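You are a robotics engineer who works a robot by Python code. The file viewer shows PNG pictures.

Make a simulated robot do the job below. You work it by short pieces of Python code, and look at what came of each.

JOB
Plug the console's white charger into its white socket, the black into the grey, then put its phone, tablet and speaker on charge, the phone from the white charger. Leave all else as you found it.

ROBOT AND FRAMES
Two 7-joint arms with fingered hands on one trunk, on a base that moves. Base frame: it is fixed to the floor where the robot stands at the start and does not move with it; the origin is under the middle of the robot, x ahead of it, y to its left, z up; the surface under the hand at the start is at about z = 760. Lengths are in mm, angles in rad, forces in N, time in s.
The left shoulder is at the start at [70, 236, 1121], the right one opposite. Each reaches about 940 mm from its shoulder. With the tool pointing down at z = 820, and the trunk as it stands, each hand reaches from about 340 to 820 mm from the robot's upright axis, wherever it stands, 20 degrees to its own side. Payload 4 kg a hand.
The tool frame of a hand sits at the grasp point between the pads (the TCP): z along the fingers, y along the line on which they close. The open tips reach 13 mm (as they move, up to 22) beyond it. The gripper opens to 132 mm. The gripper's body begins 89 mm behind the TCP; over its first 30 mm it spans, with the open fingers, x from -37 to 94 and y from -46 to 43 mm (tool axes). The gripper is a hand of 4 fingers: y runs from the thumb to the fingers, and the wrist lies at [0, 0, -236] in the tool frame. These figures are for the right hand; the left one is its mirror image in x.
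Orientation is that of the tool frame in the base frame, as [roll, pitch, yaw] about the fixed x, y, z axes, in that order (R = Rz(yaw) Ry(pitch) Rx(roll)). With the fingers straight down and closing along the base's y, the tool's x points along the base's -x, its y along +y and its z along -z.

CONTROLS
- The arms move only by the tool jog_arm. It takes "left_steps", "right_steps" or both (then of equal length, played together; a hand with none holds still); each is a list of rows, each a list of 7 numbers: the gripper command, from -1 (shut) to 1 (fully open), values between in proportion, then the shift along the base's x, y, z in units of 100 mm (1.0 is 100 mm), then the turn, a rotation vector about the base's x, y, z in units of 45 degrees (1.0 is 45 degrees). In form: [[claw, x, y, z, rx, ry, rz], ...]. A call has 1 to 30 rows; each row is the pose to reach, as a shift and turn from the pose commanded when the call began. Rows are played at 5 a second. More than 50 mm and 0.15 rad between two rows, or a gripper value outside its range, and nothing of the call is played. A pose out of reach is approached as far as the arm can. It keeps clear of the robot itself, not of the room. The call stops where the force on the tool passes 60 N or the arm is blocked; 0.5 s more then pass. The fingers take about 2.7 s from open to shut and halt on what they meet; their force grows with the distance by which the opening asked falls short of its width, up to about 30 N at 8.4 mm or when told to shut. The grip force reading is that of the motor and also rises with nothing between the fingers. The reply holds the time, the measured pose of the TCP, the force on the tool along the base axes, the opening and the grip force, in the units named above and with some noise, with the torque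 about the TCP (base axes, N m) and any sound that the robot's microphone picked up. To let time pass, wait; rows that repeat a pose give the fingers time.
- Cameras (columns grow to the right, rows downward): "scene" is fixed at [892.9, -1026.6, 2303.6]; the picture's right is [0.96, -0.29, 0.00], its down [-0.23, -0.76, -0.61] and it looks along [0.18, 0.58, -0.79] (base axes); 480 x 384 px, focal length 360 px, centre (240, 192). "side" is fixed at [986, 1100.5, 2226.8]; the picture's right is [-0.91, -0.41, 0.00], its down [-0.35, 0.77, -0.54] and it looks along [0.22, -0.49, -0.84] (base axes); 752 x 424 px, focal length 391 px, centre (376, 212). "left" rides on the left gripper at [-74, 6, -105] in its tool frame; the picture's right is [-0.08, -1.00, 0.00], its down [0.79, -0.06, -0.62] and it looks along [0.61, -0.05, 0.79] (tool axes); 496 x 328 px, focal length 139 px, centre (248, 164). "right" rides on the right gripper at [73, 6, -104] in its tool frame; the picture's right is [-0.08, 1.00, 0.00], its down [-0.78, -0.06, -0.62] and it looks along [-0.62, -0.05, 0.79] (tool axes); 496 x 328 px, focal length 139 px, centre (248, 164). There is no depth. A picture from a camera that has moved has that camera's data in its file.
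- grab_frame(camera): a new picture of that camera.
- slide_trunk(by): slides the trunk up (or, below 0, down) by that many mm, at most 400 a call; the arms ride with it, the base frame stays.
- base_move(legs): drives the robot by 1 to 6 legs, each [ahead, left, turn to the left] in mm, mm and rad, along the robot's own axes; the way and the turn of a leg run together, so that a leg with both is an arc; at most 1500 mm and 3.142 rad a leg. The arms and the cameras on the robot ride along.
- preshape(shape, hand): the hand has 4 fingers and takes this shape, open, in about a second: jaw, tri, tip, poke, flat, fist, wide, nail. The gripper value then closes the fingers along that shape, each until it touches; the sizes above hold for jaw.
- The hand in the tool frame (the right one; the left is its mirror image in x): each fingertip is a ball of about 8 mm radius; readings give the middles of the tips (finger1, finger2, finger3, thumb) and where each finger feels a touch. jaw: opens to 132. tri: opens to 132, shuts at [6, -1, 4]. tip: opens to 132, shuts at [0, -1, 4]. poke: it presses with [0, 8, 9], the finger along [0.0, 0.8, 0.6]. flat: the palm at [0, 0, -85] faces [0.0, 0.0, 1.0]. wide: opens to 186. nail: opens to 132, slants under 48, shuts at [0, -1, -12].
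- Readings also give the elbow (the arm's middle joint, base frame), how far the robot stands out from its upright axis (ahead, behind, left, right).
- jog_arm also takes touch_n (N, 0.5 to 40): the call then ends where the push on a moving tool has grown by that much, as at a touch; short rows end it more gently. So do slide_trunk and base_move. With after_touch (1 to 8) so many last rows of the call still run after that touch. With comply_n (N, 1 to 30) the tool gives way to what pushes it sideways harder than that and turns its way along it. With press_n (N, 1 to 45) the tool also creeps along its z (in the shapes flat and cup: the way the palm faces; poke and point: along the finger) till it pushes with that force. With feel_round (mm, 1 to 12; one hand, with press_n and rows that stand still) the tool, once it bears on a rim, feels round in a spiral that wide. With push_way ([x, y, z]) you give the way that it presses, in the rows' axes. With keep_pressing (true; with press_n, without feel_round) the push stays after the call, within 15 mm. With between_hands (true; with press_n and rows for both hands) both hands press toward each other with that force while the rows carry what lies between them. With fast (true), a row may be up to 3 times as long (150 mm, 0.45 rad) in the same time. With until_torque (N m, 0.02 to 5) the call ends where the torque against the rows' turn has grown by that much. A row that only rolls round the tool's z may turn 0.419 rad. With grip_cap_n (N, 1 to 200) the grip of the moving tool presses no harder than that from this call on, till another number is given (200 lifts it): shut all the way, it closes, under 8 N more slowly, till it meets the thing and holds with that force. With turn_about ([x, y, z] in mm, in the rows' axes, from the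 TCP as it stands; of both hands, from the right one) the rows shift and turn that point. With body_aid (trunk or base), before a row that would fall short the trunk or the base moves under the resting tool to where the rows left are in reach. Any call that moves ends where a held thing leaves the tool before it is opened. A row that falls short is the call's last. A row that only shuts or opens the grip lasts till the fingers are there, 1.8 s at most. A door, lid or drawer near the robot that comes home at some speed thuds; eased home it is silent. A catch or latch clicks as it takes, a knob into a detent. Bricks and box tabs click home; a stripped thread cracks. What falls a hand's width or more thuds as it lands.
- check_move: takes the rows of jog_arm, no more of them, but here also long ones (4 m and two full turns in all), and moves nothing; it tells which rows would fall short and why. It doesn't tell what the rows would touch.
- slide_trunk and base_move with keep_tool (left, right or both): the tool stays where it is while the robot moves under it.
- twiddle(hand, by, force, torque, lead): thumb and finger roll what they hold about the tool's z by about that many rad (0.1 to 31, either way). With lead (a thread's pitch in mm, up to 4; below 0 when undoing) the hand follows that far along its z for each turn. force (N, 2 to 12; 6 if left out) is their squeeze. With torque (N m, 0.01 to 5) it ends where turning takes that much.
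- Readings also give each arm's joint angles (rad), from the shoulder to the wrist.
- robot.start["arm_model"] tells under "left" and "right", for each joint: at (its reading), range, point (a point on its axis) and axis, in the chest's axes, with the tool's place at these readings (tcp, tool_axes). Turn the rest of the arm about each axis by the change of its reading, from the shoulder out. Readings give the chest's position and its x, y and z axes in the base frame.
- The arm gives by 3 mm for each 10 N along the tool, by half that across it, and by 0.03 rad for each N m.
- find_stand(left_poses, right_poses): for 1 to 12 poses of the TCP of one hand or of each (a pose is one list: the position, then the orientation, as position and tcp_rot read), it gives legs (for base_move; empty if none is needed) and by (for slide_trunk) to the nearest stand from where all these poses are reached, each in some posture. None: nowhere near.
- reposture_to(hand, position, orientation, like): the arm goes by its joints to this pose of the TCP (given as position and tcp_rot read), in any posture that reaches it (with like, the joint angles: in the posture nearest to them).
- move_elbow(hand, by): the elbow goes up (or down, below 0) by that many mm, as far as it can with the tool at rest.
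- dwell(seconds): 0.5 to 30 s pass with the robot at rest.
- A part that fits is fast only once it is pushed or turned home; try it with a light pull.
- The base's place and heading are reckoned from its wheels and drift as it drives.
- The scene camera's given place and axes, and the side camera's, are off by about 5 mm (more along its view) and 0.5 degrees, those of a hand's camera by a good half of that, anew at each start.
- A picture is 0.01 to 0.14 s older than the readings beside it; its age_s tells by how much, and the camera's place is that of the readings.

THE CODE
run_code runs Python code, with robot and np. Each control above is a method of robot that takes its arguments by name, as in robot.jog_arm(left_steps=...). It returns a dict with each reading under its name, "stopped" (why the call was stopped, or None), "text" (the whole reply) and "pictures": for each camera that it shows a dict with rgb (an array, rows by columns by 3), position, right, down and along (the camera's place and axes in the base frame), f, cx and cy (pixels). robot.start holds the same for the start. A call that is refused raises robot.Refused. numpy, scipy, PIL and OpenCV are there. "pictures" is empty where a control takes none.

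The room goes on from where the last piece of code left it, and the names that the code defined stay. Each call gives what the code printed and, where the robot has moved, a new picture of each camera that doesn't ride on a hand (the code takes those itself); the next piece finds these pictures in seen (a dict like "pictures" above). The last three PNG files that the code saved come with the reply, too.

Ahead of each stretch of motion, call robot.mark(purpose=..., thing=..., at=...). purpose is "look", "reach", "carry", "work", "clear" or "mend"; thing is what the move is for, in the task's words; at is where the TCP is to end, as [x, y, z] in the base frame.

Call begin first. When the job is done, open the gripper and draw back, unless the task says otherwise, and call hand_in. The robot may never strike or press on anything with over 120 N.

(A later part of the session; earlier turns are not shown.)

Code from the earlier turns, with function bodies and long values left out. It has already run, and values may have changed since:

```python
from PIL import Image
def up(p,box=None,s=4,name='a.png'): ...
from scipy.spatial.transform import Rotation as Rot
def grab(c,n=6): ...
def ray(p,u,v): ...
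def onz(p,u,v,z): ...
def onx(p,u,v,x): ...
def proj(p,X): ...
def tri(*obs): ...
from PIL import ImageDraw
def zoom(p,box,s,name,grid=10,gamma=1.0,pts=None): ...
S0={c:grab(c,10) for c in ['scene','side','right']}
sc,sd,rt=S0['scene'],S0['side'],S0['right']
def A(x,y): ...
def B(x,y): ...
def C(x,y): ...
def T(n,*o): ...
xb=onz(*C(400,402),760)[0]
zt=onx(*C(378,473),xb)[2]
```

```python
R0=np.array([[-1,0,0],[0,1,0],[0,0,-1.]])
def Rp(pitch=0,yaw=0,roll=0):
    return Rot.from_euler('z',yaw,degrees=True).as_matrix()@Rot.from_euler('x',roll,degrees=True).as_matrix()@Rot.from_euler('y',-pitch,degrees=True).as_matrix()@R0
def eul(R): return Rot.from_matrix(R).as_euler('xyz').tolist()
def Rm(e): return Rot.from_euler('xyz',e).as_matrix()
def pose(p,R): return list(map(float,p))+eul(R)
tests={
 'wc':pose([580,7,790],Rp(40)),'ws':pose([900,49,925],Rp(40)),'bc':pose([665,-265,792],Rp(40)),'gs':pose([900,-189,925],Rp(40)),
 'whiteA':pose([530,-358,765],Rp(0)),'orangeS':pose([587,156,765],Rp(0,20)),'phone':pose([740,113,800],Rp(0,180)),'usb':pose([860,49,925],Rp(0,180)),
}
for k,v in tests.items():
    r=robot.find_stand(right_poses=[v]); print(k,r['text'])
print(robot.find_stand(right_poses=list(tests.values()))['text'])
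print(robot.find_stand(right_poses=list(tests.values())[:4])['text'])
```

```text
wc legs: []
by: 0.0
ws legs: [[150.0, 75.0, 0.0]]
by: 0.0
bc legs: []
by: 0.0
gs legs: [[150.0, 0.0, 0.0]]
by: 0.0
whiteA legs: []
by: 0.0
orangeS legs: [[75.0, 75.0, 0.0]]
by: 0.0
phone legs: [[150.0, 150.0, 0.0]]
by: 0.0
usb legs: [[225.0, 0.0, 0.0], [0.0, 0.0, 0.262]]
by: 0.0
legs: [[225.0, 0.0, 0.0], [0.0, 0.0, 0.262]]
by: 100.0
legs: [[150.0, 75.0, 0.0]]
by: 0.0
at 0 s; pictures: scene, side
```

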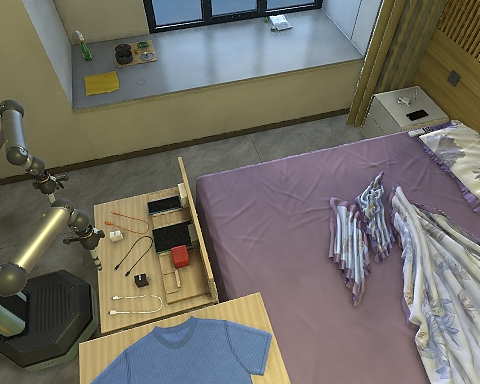

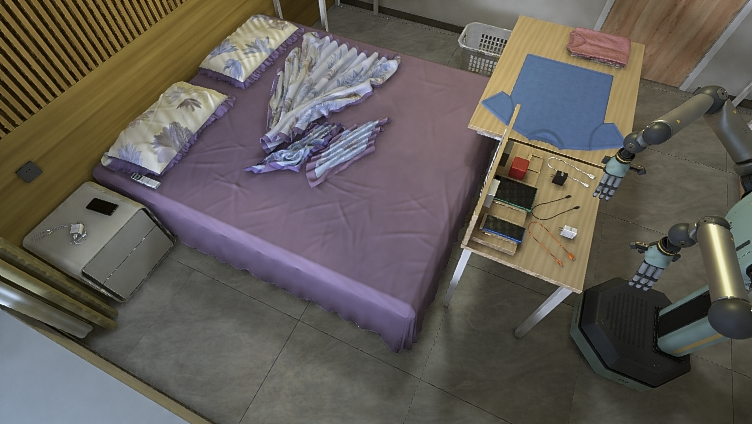

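```python
from scipy.optimize import least_squares
AM=robot.start['arm_model']
def fk(hand,q,chest=(4.4,0.4,1120.8),all=False):
    m=AM[hand]; R=np.eye(3); t=np.zeros(3); pts=[]
    for i in range(7):
        p=np.array(m['point'][i]); a=np.array(m['axis'][i]); a=a/np.linalg.norm(a)
        pts.append(R@p+t+chest)
        Ri=Rot.from_rotvec(a*(q[i]-m['at'][i])).as_matrix()
        t=R@(p-Ri@p)+t; R=R@Ri
    P=R@np.array(m['tcp'])+t+np.array(chest); Rt=R@np.array(m['tool_axes']).T
    return (P,Rt,pts) if all else (P,Rt)
def ik(hand,P,R,q0=None,chest=(4.4,0.4,1120.8),w=1.0):
    m=AM[hand]; lo,hi=np.array(m['range']).T
    q0=np.array(m['at'] if q0 is None else q0,float)
    def f(q):
        p,r=fk(hand,q,chest)
        mar=np.maximum(0,0.3-np.minimum(q-lo,hi-q))
        return np.r_[p-P,200*Rot.from_matrix(r@R.T).as_rotvec(),0.3*w*(q-q0),3*mar]
    s=least_squares(f,np.clip(q0,lo+1e-3,hi-1e-3),bounds=(lo,hi),max_nfev=60)
    return s.x,np.linalg.norm(s.fun[:6]),np.min(np.minimum(s.x-lo,hi-s.x))
TT={'wc':([580,7,790],Rp(40)),'wc_pre':([530,7,860],Rp(40)),'ws':([900,49,925],Rp(40)),'bc':([665,-265,792],Rp(40)),'gs':([900,-189,925],Rp(40)),
 'whiteA':([530,-358,765],Rp(0)),'blk':([563,-152,765],Rp(0,30)),'orangeS':([587,156,765],Rp(0,-20)),'phone':([740,113,800],Rp(0)),'usbW':([860,49,925],Rp(0)),'usbG':([860,-189,925],Rp(0)),'spk':([810,-215,800],Rp(0))}
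for bx,by,dz in [(150,0,0),(200,0,0),(200,0,100),(200,-50,60),(170,50,60)]:
    ch=(4.4+bx,by,1120.8+dz); print(bx,by,dz)
    for h in ['right','left']:
        print('  ',h,{k:(lambda r:(round(r[1]),round(r[2],2)))(ik(h,np.array(p,float),R,chest=ch)) for k,(p,R) in TT.items()})
```

```text
150 0 0
   right {'wc': (0, np.float64(0.1)), 'wc_pre': (0, np.float64(0.06)), 'ws': (0, np.float64(0.33)), 'bc': (0, np.float64(0.18)), 'gs': (0, np.float64(0.5)), 'whiteA': (0, np.float64(0.2)), 'blk': (0, np.float64(0.3)), 'orangeS': (0, np.float64(0.12)), 'phone': (0, np.float64(0.05)), 'usbW': (23, np.float64(0.0)), 'usbG': (0, np.float64(0.02)), 'spk': (0, np.float64(0.3))}
   left {'wc': (0, np.float64(0.12)), 'wc_pre': (0, np.float64(0.05)), 'ws': (0, np.float64(0.45)), 'bc': (0, np.float64(0.0)), 'gs': (5, np.float64(0.0)), 'whiteA': (80, np.float64(0.0)), 'blk': (0, np.float64(0.14)), 'orangeS': (0, np.float64(0.3)), 'phone': (0, np.float64(0.3)), 'usbW': (8, np.float64(0.0)), 'usbG': (66, np.float64(0.0)), 'spk': (62, np.float64(0.0))}
200 0 0
   right {'wc': (0, np.float64(0.0)), 'wc_pre': (4, np.float64(0.0)), 'ws': (0, np.float64(0.35)), 'bc': (0, np.float64(0.03)), 'gs': (0, np.float64(0.46)), 'whiteA': (0, np.float64(0.13)), 'blk': (0, np.float64(0.18)), 'orangeS': (0, np.float64(0.13)), 'phone': (0, np.float64(0.16)), 'usbW': (0, np.float64(0.0)), 'usbG': (0, np.float64(0.24)), 'spk': (0, np.float64(0.3))}
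   left {'wc': (0, np.float64(0.0)), 'wc_pre': (7, np.float64(0.0)), 'ws': (0, np.float64(0.4)), 'bc': (39, np.float64(0.0)), 'gs': (0, np.float64(0.0)), 'whiteA': (81, np.float64(0.0)), 'blk': (0, np.float64(0.13)), 'orangeS': (0, np.float64(0.26)), 'phone': (0, np.float64(0.3)), 'usbW': (0, np.float64(0.24)), 'usbG': (49, np.float64(0.0)), 'spk': (45, np.float64(0.0))}
200 0 100
   right {'wc': (5, np.float64(0.0)), 'wc_pre': (23, np.float64(0.0)), 'ws': (0, np.float64(0.39)), 'bc': (0, np.float64(0.22)), 'gs': (0, np.float64(0.45)), 'whiteA': (0, np.float64(0.3)), 'blk': (0, np.float64(0.35)), 'orangeS': (0, np.float64(0.11)), 'phone': (0, np.float64(0.14)), 'usbW': (0, np.float64(0.03)), 'usbG': (0, np.float64(0.3)), 'spk': (0, np.float64(0.39))}
   left {'wc': (4, np.float64(0.0)), 'wc_pre': (22, np.float64(0.0)), 'ws': (0, np.float64(0.47)), 'bc': (0, np.float64(0.04)), 'gs': (0, np.float64(0.04)), 'whiteA': (78, np.float64(0.0)), 'blk': (0, np.float64(0.12)), 'orangeS': (0, np.float64(0.37)), 'phone': (0, np.float64(0.37)), 'usbW': (0, np.float64(0.3)), 'usbG': (50, np.float64(0.0)), 'spk': (51, np.float64(0.0))}
200 -50 60
   right {'wc': (12, np.float64(0.0)), 'wc_pre': (25, np.float64(0.0)), 'ws': (0, np.float64(0.27)), 'bc': (0, np.float64(0.15)), 'gs': (0, np.float64(0.49)), 'whiteA': (0, np.float64(0.17)), 'blk': (0, np.float64(0.32)), 'orangeS': (0, np.float64(0.0)), 'phone': (3, np.float64(0.0)), 'usbW': (12, np.float64(0.0)), 'usbG': (0, np.float64(0.3)), 'spk': (0, np.float64(0.32))}
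   left {'wc': (0, np.float64(0.0)), 'wc_pre': (22, np.float64(0.0)), 'ws': (0, np.float64(0.5)), 'bc': (17, np.float64(0.0)), 'gs': (0, np.float64(0.16)), 'whiteA': (53, np.float64(0.0)), 'blk': (0, np.float64(0.25)), 'orangeS': (0, np.float64(0.31)), 'phone': (0, np.float64(0.32)), 'usbW': (0, np.float64(0.3)), 'usbG': (28, np.float64(0.0)), 'spk': (26, np.float64(0.0))}
170 50 60
   right {'wc': (0, np.float64(0.09)), 'wc_pre': (2, np.float64(0.0)), 'ws': (0, np.float64(0.46)), 'bc': (0, np.float64(0.24)), 'gs': (0, np.float64(0.46)), 'whiteA': (0, np.float64(0.28)), 'blk': (0, np.float64(0.34)), 'orangeS': (0, np.float64(0.25)), 'phone': (0, np.float64(0.26)), 'usbW': (2, np.float64(0.0)), 'usbG': (0, np.float64(0.24)), 'spk': (0, np.float64(0.35))}
   left {'wc': (0, np.float64(0.0)), 'wc_pre': (11, np.float64(0.0)), 'ws': (0, np.float64(0.47)), 'bc': (21, np.float64(0.0)), 'gs': (21, np.float64(0.0)), 'whiteA': (107, np.float64(0.0)), 'blk': (0, np.float64(0.0)), 'orangeS': (0, np.float64(0.32)), 'phone': (0, np.float64(0.34)), 'usbW': (2, np.float64(0.0)), 'usbG': (81, np.float64(0.0)), 'spk': (81, np.float64(0.0))}
at 0 s; pictures: none, as the robot has not moved
```

```python
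ST={'r':robot.start}
CMD={h:[np.array(robot.start[h+'_position'],float),Rm(robot.start[h+'_tcp_rot']),1.0] for h in ['left','right']}
def g_of(mm): return float(np.clip(mm/66.-1,-1,1))
def meas(h,r=None):
    r=r or ST['r']; return np.array(r[h+'_position'],float),Rm(r[h+'_tcp_rot'])
def show(r,hs=('right',)):
    print('t',r['t'],'stopped',r['stopped'])
    for h in hs:
        P,R=meas(h,r); e=Rot.from_matrix(R@R0.T).as_euler('yxz',degrees=True)
        print(h,P,'pitch,roll,yaw',(e*[-1,1,1]).round(2),'F',r[h+'_force'],'T',r[h+'_torque'],'open',r[h+'_opening'],'gf',r[h+'_grasp_force'],'q',r[h+'_joint angles'])
    known=('t:','left_','right_','trunk travel','robot x','stands out','chest')
    for l in r['text'].split('\n'):
        if not l.startswith(known) or 'touch' in l or 'mean' in l: print('  |',l)
from scipy.interpolate import CubicSpline, PchipInterpolator
def path_rows(h,wps,g=None,step=30,astep=0.11,n=None,start=None,gspan=(0,1)):
    # wps: list of (P,R); smooth, eased path through them
    P0,Rs,g0=CMD[h] if start is None else start
    g=g0 if g is None else g
    K=[np.zeros(6)]; prev=np.zeros(3)
    for P,R in wps:
        rv=Rot.from_matrix(R@Rs.T).as_rotvec(); a=np.linalg.norm(rv)
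        if a>1e-6:
            alt=rv*(a-2*np.pi)/a
            if np.linalg.norm(alt-prev)<np.linalg.norm(rv-prev): rv=alt
        prev=rv; K.append(np.r_[np.array(P,float)-P0,rv])
    K=np.array(K); d=np.diff(K,axis=0)
    L=np.maximum(np.maximum(np.linalg.norm(d[:,:3],axis=1)/step,np.linalg.norm(d[:,3:],axis=1)/astep),1e-3)
    s=np.r_[0,np.cumsum(L)]
    f=PchipInterpolator(s,K) if len(K)>2 else (lambda x: np.outer(np.atleast_1d(x)/s[-1],K[1]))
    N=n or int(min(30,max(2,np.ceil(s[-1]*1.15)+1)))
    u=np.arange(1,N+1)/N; a=min(0.5,2.0/N)
    def ease(u):
        v=1/(1-a)
        return np.where(u<a,v*u*u/(2*a),np.where(u>1-a,1-v*(1-u)**2/(2*a),v*(u-a/2)))
    X=f(ease(u)*s[-1])
    gu=np.clip((u-gspan[0])/(gspan[1]-gspan[0]),0,1)
    return [[float(g0+(g-g0)*gu[i]),*(X[i,:3]/100).tolist(),*(X[i,3:]/(np.pi/4)).tolist()] for i in range(N)]
def apply(h,rows,r):
    l=rows[-1]
    if r['stopped']:
        CMD[h]=[*meas(h,r),l[0]]
    else:
        CMD[h]=[CMD[h][0]+np.array(l[1:4])*100,Rot.from_rotvec(np.array(l[4:])*np.pi/4).as_matrix()@CMD[h][1],l[0]]
def jog(h,rows,**kw):
    r=robot.jog_arm(**{h+'_steps':rows},**kw); ST['r']=r; apply(h,rows,r); show(r,(h,)); return r
def chk(h,rows):
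    t=robot.check_move(**{h+'_steps':rows})['text']; print('check:',t); return t
def sync(h): CMD[h][0],CMD[h][1]=meas(h)
V={}
def shot(name,c='right',n=8):
    p=grab(c,n); p['P'],p['R']=meas(c); p['cam']=c; V[name]=p; return p
rt['P'],rt['R']=meas('right'); rt['cam']='right'; V['v0']=rt
rows=path_rows('right',[([548,5,868],Rp(40))],g=g_of(80))
print(len(rows)); chk('right',rows)
```

```text
9
check: every row is in reach
right fingertips at the last pose, as now bent (base frame): [[533.0, 79.0, 849.0], [551.0, 79.0, 864.0], [568.0, 79.0, 879.0], [550.0, -70.0, 865.0]]
at 0 s; pictures: scene, side
```

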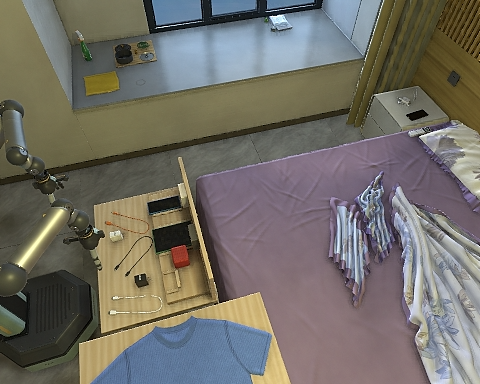

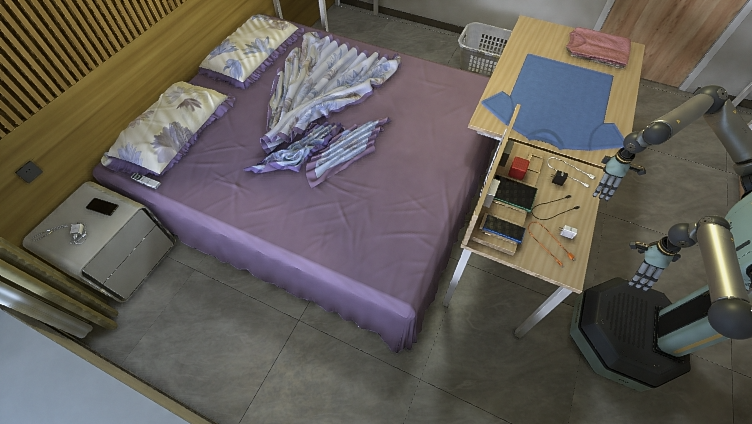

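```python
robot.mark(purpose='reach',thing='white charger',at=[578,7,788])
r=jog('right',rows)
p=shot('v1')
def zoomf(p,box,s,name,gamma=1.0,pts=None,grid=10,lines=None):
    # picture turned by 180 degrees (world up is up); labels give true pixel coordinates
    a=p['rgb']
    if gamma!=1: a=(255*(a/255.)**gamma).astype(np.uint8)
    im=Image.fromarray(a).crop(box); im=im.resize((int(im.width*s),int(im.height*s)),Image.BICUBIC).rotate(180)
    d=ImageDraw.Draw(im); W,H=im.size
    for u in range((box[0]//grid+1)*grid,box[2],grid):
        x=W-(u-box[0])*s; d.line([(x,0),(x,8)],fill=(255,255,0)); d.text((x+2,8),str(u),fill=(255,255,0))
    for v in range((box[1]//grid+1)*grid,box[3],grid):
        y=H-(v-box[1])*s; d.line([(0,y),(8,y)],fill=(255,255,0)); d.text((10,y-5),str(v),fill=(255,255,0))
    def xy(q):
        u,v=proj(p,q); return W-(u-box[0])*s,H-(v-box[1])*s
    if pts is not None:
        for q in pts:
            x,y=xy(q); d.ellipse([x-2,y-2,x+2,y+2],fill=(255,0,255))
    if lines is not None:
        for a_,b_ in lines: d.line([xy(a_),xy(b_)],fill=(255,0,255))
    im.save(name)
    return lambda x,y:(p,box[2]-x/s,box[3]-y/s)
F1=zoomf(p,(0,0,496,260),3,'a.png',gamma=0.8,grid=20)
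F1b=zoomf(p,(170,130,310,215),10,'b.png',gamma=0.7)
F1c=zoomf(p,(215,70,290,160),12,'c.png',gamma=0.8)
```

```text
t 3.0 stopped None
right [547.9   2.9 867.4] pitch,roll,yaw [39.94 -0.07  0.26] F [0.4, -0.2, 0.9] T [-0.01, 0.01, 0.0] open 78.7 gf 0.0 q [2.059, 0.056, -2.046, 2.032, -1.216, -0.403, 1.948]
  | right joints allow a turn about the tool's z of: [1.047, -3.665]
at 3 s; pictures: scene, side, a.png, b.png, c.png
```

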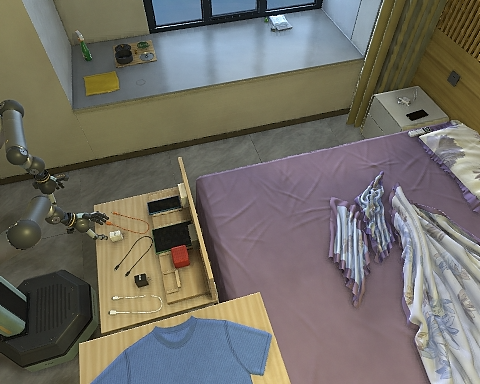

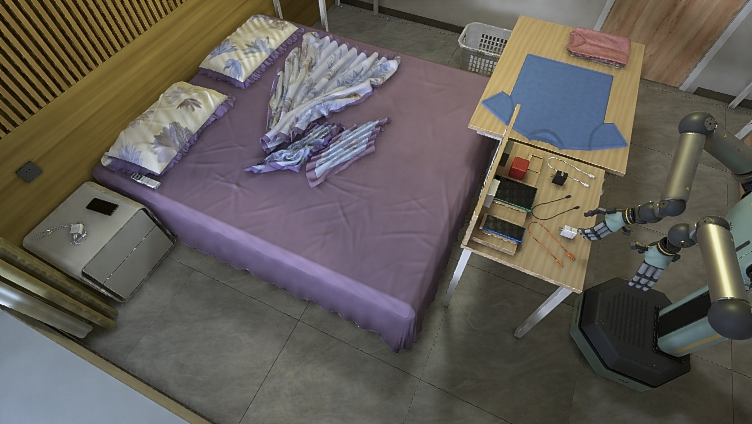

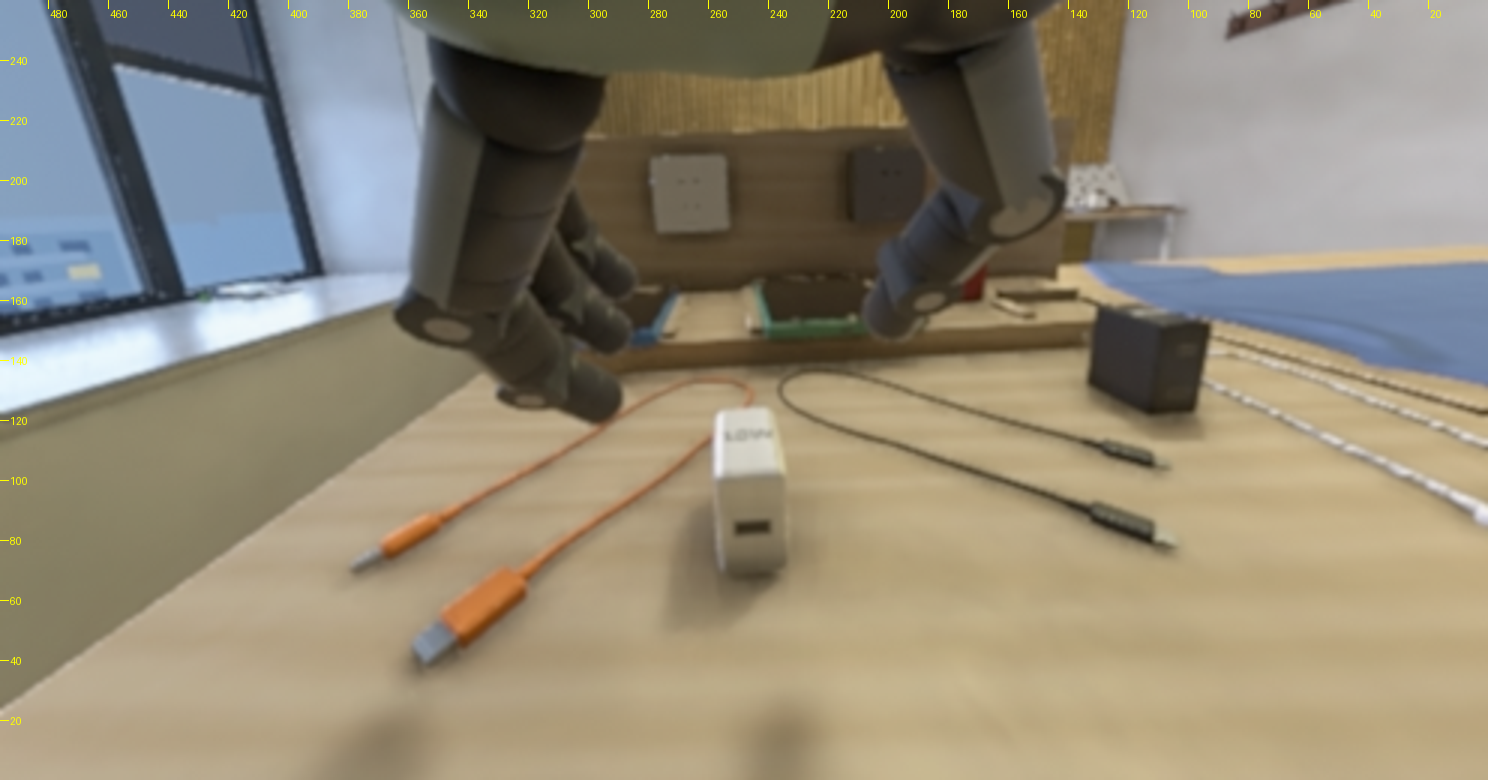

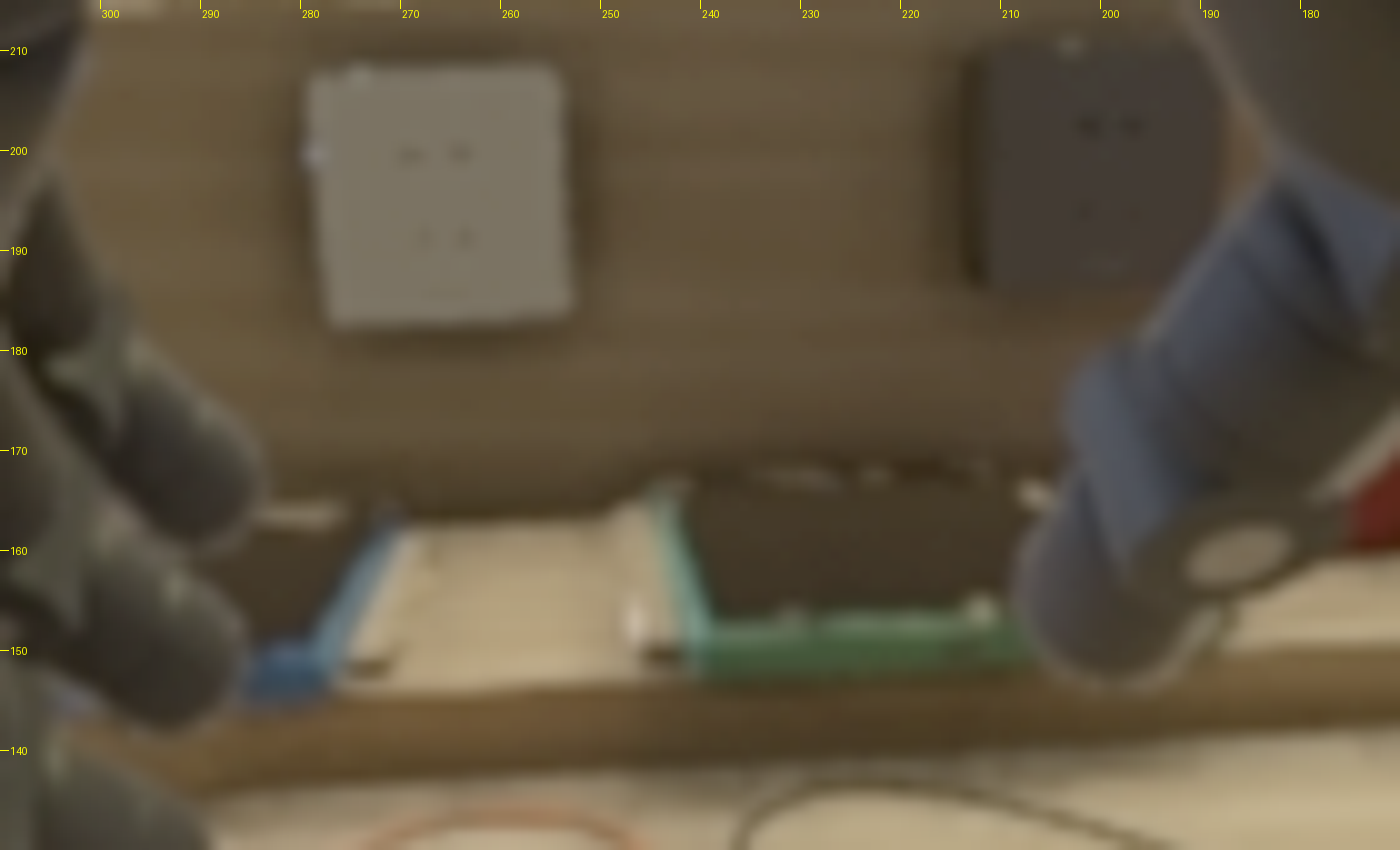

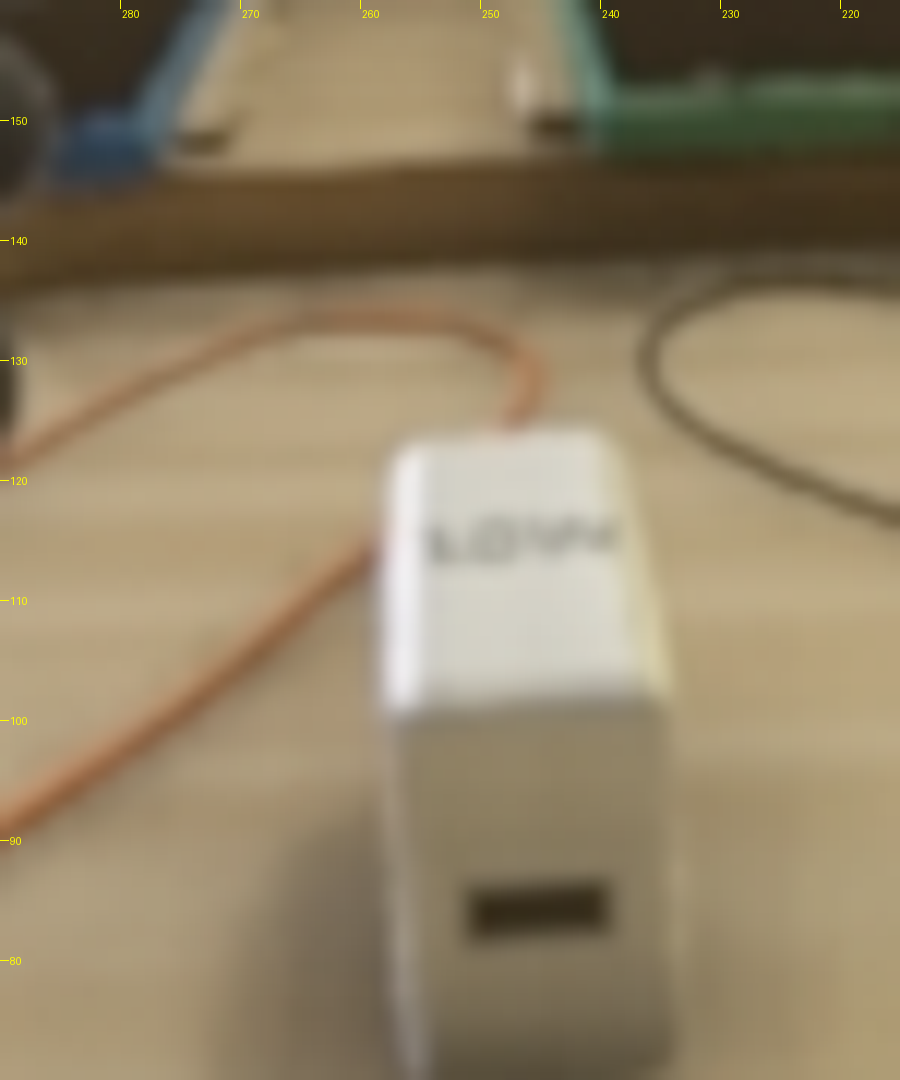

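```python
p1=V['v1']; p0=V['v0']
def Bz(x,y): return (p0,305+x/20,90+y/20)
tl=T('top rear left',F1c(388,712),Bz(828,445))
tr=T('top rear right',F1c(668,695),Bz(530,462))
T('port',F1c(538,908),Bz(575,366))
T('orangeA tip',F1(424,657),C(1302,96))
T('orangeS tip',F1(355,567),C(1388,188))
T('black1 tip',F1(1172,545),C(588,203))
T('black2 tip',F1(1168,467),C(495,309))
T('tablet near left',F1b(700,628),C(872,587))
T('black top rear left',F1(1158,322),C(411,472))
T('black top rear right',F1(1211,319),C(345,474))
T('black bottom rear left',F1(1148,413),C(432,401))
T('black bottom rear right',F1(1196,411),C(372,403))
T('black top front left',F1(1099,304),C(428,550))
for n,o in dict(fl=F1c(395,440),fr=F1c(612,428)).items(): print(n,onz(*o,(tl[2]+tr[2])/2).round(1))
for n,o in dict(bl=F1(718,574),br=F1(785,571)).items(): print(n,onx(*o,(tl[0]+tr[0])/2).round(1))
for n,o in dict(tl=F1b(305,72),tr=F1b(560,62),bl=F1b(328,330),br=F1b(575,313),h1=F1b(410,155),h2=F1b(460,153),h3=F1b(425,238),h4=F1b(465,237),g1=F1b(1090,126),g2=F1b(1131,124),gtl=F1b(985,45),gbl=F1b(990,295)).items(): print(n,onx(*o,925).round(1))
zoomf(p1,(85,115,140,165),20,'a.png',gamma=0.5)
zoomf(p1,(315,30,390,95),16,'b.png',gamma=0.9)
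zoomf(p1,(95,70,145,120),20,'c.png',gamma=0.8)
```

```text
top rear left [557.6  14.5 803.6] [[-1.1, -1.1], [0.8, 0.5]]
top rear right [557.8 -10.9 802.6] [[-1.3, -1.4], [0.8, 0.7]]
port [556.1   1.8 782.9] [[-1.3, -1.5], [0.8, 0.7]]
orangeA tip [533.5 106.  767. ] [[-1.3, -1.2], [1.1, 0.3]]
orangeS tip [569.5 155.8 769. ] [[-0.9, -0.5], [0.8, 0.1]]
black1 tip [ 555.6 -163.3  758.9] [[-2.2, -1.5], [0.5, 0.9]]
black2 tip [ 599.6 -209.8  758.7] [[-1.5, -0.9], [0.4, 0.7]]
tablet near left [755.1 -25.7 799.5] [[-0.2, -0.2], [0.2, 0.1]]
black top rear left [ 647.4 -247.5  817.4] [[-2.1, -0.9], [0.9, 1.0]]
black top rear right [ 644.8 -276.4  818.5] [[-1.8, -0.7], [0.7, 0.8]]
black bottom rear left [ 646.6 -249.   759.3] [[-1.5, -0.8], [0.5, 0.7]]
black bottom rear right [ 646.  -279.8  758.6] [[-1.7, -0.8], [0.6, 0.7]]
black top front left [ 693.  -251.2  817.4] [[-0.7, -0.3], [0.3, 0.4]]
fl [610.2  15.5 803.1]
fr [609.3 -10.5 803.1]
bl [557.7  16.9 764.2]
br [557.7  -8.4 762.9]
tl [925.   85.3 952.9]
tr [925.   -1.5 952.5]
bl [925.   85.5 865.5]
br [925.   -1.9 867. ]
h1 [925.  52. 924.]
h2 [925.   34.8 923.9]
h3 [925.   49.  895.7]
h4 [925.   35.1 895.4]
g1 [ 925.  -187.1  923. ]
g2 [ 925.  -201.8  923.1]
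gtl [ 925.  -149.3  952. ]
gbl [ 925.  -151.7  865.7]
at 3 s; pictures: a.png, b.png, c.png
```

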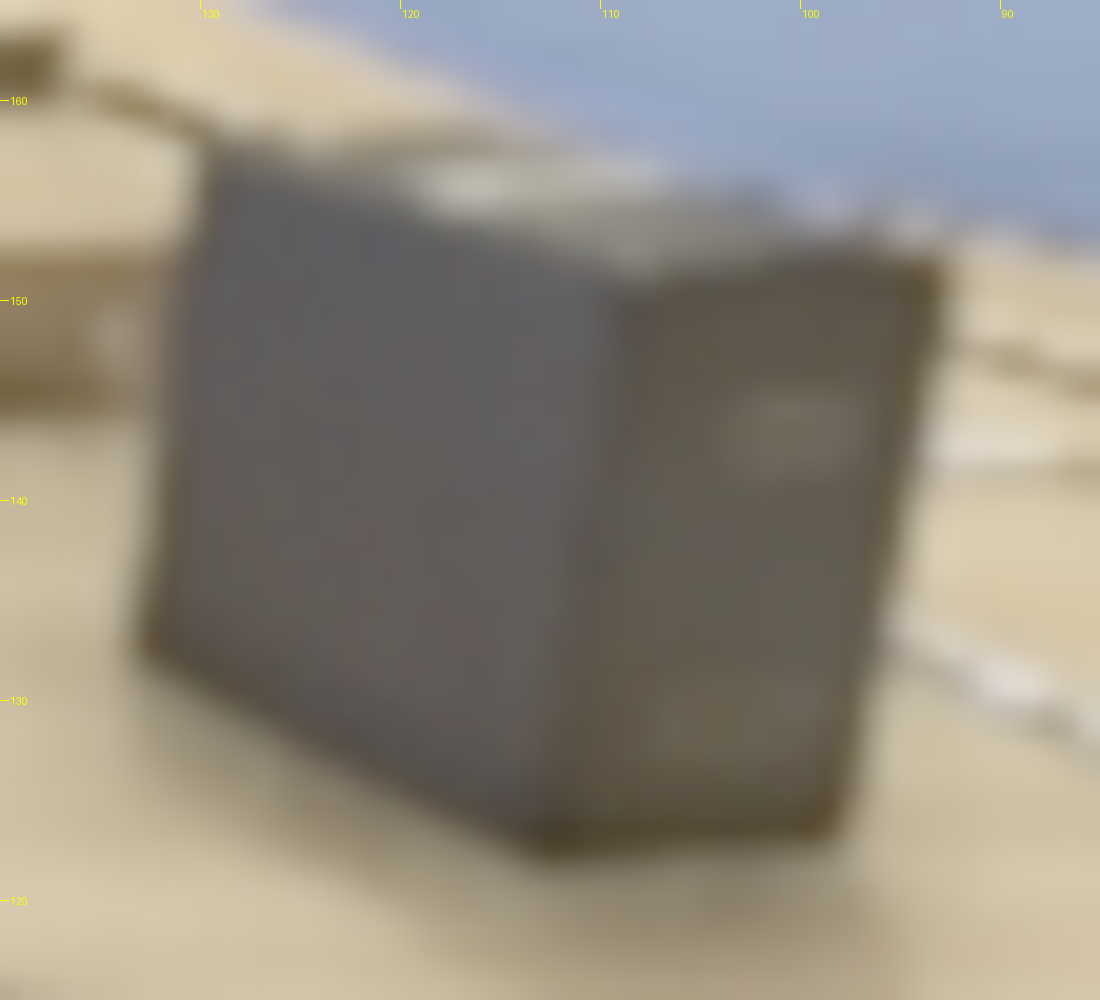

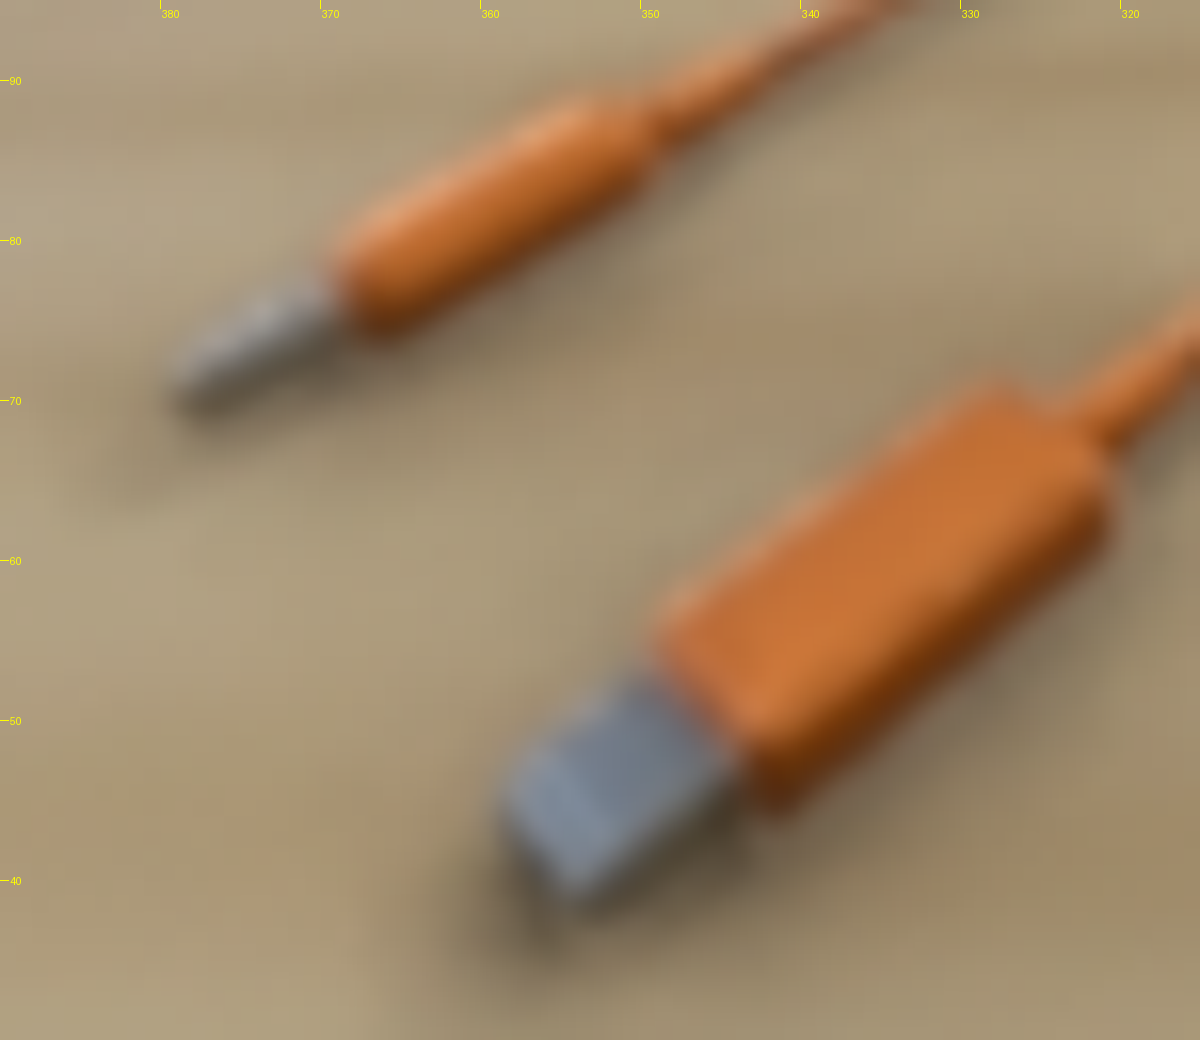

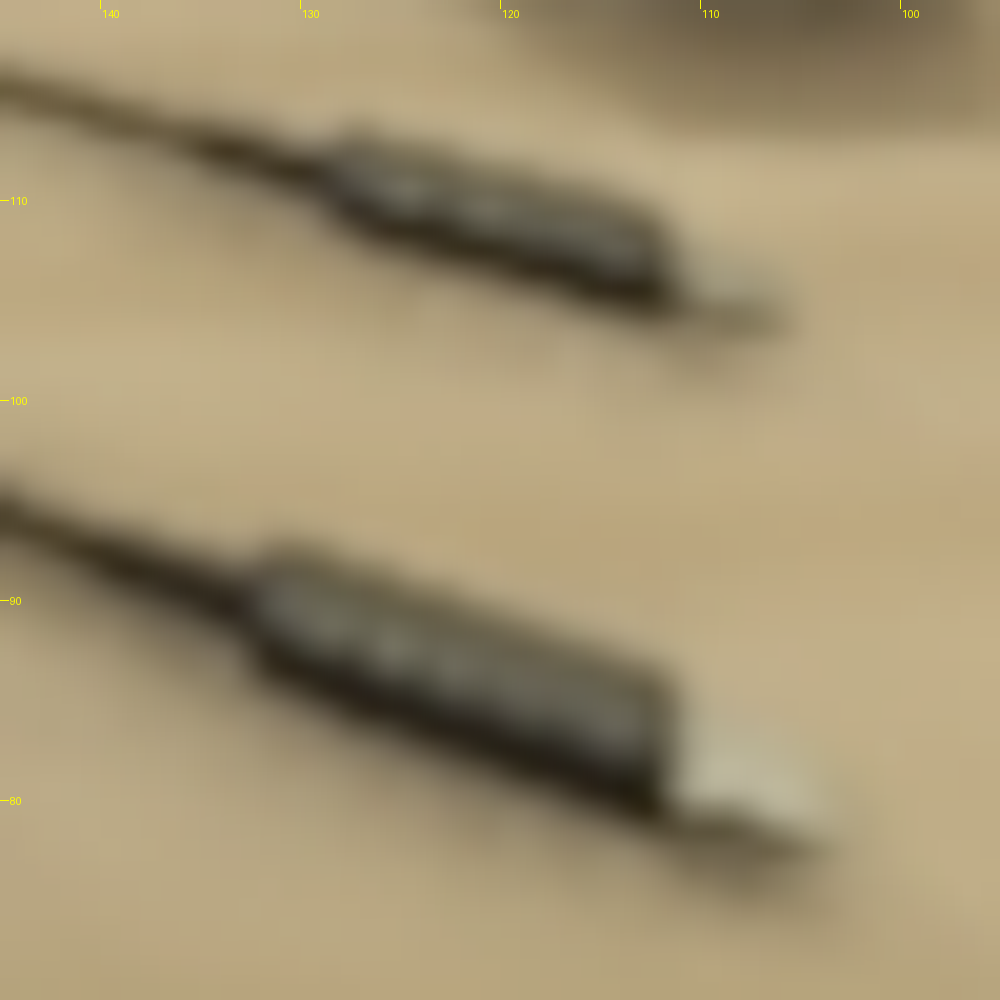

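```python
OBS={}
def ob(name,*os):
    for o in os: OBS.setdefault(name,[]).append(o)
def camR(p): return np.array([p['right'],p['down'],p['along']]).T
def ortho(M):
    u,_,vt=np.linalg.svd(M); return u@vt
CAL={'right':np.zeros(8),'left':np.zeros(8)}
def corr(p,cal=None):
    # corrected camera: cal = shift in camera axes (mm), turn in camera axes (rad), f scale, unused
    if 'cam' not in p: return p
    c=CAL[p['cam']] if cal is None else cal
    M=ortho(camR(p)); q=dict(p); q.pop('cam')
    q['position']=np.array(p['position'])+M@c[:3]; M=M@Rot.from_rotvec(c[3:6]).as_matrix()
    q['right'],q['down'],q['along']=M.T; q['f']=p['f']*(1+c[6]); return q
def ba(cam='right',names=None,extra=None,fs=0.002,verbose=True):
    names=[n for n in (names or OBS) if len(OBS[n])>=2]
    X0=np.array([tri(*OBS[n])[0] for n in names])
    def f(x):
        c=np.r_[x[:7],0]; X=x[7:].reshape(-1,3); res=[x[:3]/2.7,x[3:6]/0.005,[x[6]/fs]]
        cache={}
        for n,Xi in zip(names,X):
            for p,u,v in OBS[n]:
                if id(p) not in cache: cache[id(p)]=corr(p,c if p.get('cam')==cam else None)
                res.append((proj(cache[id(p)],Xi)-[u,v])/0.4)
        if extra: res.append(extra(dict(zip(names,X)),c))
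        return np.concatenate(res)
    s=least_squares(f,np.r_[CAL[cam][:7],X0.ravel()],loss='soft_l1',x_scale='jac')
    CAL[cam]=np.r_[s.x[:7],0]; cov=np.linalg.inv(s.jac.T@s.jac)
    print('cal',s.x[:3].round(2),np.degrees(s.x[3:6]).round(3),s.x[6].round(4),'sd',np.sqrt(np.diag(cov))[:3].round(2),np.degrees(np.sqrt(np.diag(cov))[3:6]).round(2))
    out=dict(zip(names,s.x[7:].reshape(-1,3)))
    if verbose:
        for n in names: print(n,out[n].round(1),[np.round(proj(corr(p),out[n])-[u,v],1).tolist() for p,u,v in OBS[n]])
    return out
def Ka(x,y): return (p1,140-x/20,165-y/20)
def Kb(x,y): return (p1,390-x/16,95-y/16)
def Kc(x,y): return (p1,145-x/20,120-y/20)
def Az(x,y): return (p0,185+x/20,135+y/20)
ob('w_tl',F1c(385,712),Bz(828,445)); ob('w_tr',F1c(668,695),Bz(530,462)); ob('w_port',F1c(538,908),Bz(575,366))
ob('oA',Kb(880,590),C(1255,143)); ob('oS',Kb(495,215),C(1338,228)); ob('oStip',Kb(190,395),C(1388,188))
ob('b1',Kc(455,690),C(616,229)); ob('b2',Kc(495,222),C(522,328))
ob('k_tl',Ka(625,285),Az(535,585)); ob('k_tr',Ka(950,255),Az(272,588)); ob('k_bl',Ka(550,868),Az(630,305)); ob('k_br',Ka(845,835),Az(395,315))
ob('k_c',Ka(790,432),Az(435,478))
ob('tab_l',F1b(700,628),C(872,587)); ob('tab_rail',F1b(660,655),(p0,210+1145/12,175+147/12))
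X=ba()
c1=corr(p1); zt=(X['w_tl'][2]+X['w_tr'][2])/2
for n,o in dict(fl=F1c(392,440),fr=F1c(612,428)).items(): print(n,onz(c1,*o[1:],zt).round(1))
for n,o in dict(bl=F1(718,574),br=F1(785,571)).items(): print(n,onx(c1,*o[1:],X['w_tl'][0]).round(1))
zoomf(p1,(225,58,270,130),16,'a.png')
```

```text
cal [-0.02  1.61 -6.53] [-0.1   -0.015  0.072] -0.0002 sd [2.7  2.27 1.28] [0.3  0.21 0.23]
w_tl [556.3  16.3 804.9] [[0.0, 0.0], [-0.0, -0.0]]
w_tr [556.   -9.9 804.4] [[-0.0, -0.0], [0.1, 0.1]]
w_port [554.4   3.2 784.2] [[-0.0, -0.0], [0.0, 0.0]]
oA [549.  101.9 765.7] [[-0.1, -0.1], [0.2, 0.1]]
oS [586.3 153.3 766.3] [[-0.0, -0.0], [0.0, 0.0]]
oStip [571.1 165.2 765.5] [[-0.0, -0.0], [0.0, 0.0]]
b1 [ 563.7 -153.2  762.4] [[0.1, 0.1], [-0.1, -0.2]]
b2 [ 607.5 -199.6  762.5] [[-0.0, -0.0], [0.0, 0.1]]
k_tl [ 646.8 -252.4  816.5] [[0.0, 0.0], [-0.0, -0.0]]
k_tr [ 644.9 -281.1  817.8] [[-0.1, -0.1], [0.2, 0.3]]
k_bl [ 644.5 -251.6  760.4] [[0.1, 0.1], [-0.2, -0.3]]
k_br [ 644.7 -281.3  761. ] [[-0.1, -0.1], [0.1, 0.1]]
k_c [ 641.8 -265.1  803.2] [[-0.2, -0.1], [0.2, 0.4]]
tab_l [756.2 -25.2 802. ] [[0.3, 0.2], [-0.3, -0.2]]
tab_rail [769.  -16.1 790.9] [[0.1, 0.1], [-0.1, -0.1]]
fl [607.5  16.1 804.7]
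fr [606.6 -10.7 804.7]
bl [556.3  17.5 762.8]
br [556.3  -8.7 761.4]
at 3 s; pictures: a.png
```

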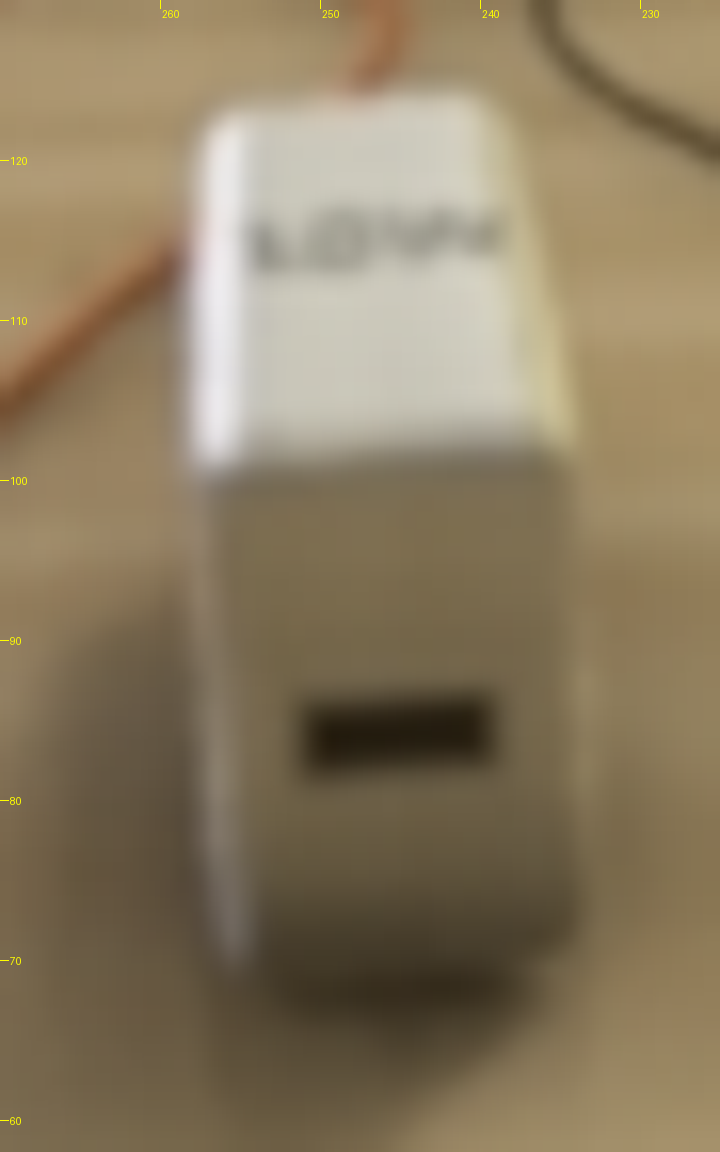

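```python
r=robot.grab_frame(camera='right'); print(r.keys())
M=ortho(camR(p1)); print(p1['R'].T@(p1['position']-p1['P']), p0['R'].T@(p0['position']-p0['P']))
for i in range(4):
    r=robot.grab_frame(camera='right'); print(r['pictures']['right']['position'],r['pictures']['right']['along'],r.get('right_position'))
sync('right')
rows=path_rows('right',[([566,4.3,815],Rp(38)),([576,4.3,789],Rp(37))],g=g_of(56),step=20)
r=jog('right',rows)
p2=shot('v2')
F2=zoomf(p2,(150,110,350,235),7,'a.png',gamma=0.8)
F2b=zoomf(p2,(0,0,496,260),3,'b.png',gamma=0.8,grid=20)
```

```text
dict_keys(['stopped', 'text', 'taken', 'pictures'])
[  71.39164205    5.41417005 -104.11767481] [  71.21163837    6.41947104 -103.85399825]
[426.3   7.8 901.4] [ 0.9768 -0.0437 -0.2094] None
[426.3   7.8 901.4] [ 0.9768 -0.0437 -0.2094] None
[426.3   7.8 901.4] [ 0.9768 -0.0437 -0.2094] None
[426.3   7.8 901.4] [ 0.9768 -0.0437 -0.2094] None
t 4.8 stopped None
right [575.5   5.8 789.2] pitch,roll,yaw [37.3   0.07 -0.44] F [0.2, 0.3, -0.6] T [0.02, -0.03, 0.02] open 53.1 gf 0.0 q [1.897, 0.03, -2.157, 1.854, -1.079, -0.473, 1.808]
  | right joints allow a turn about the tool's z of: [1.396, -5.061]
at 5 s; pictures: scene, side, a.png, b.png
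```

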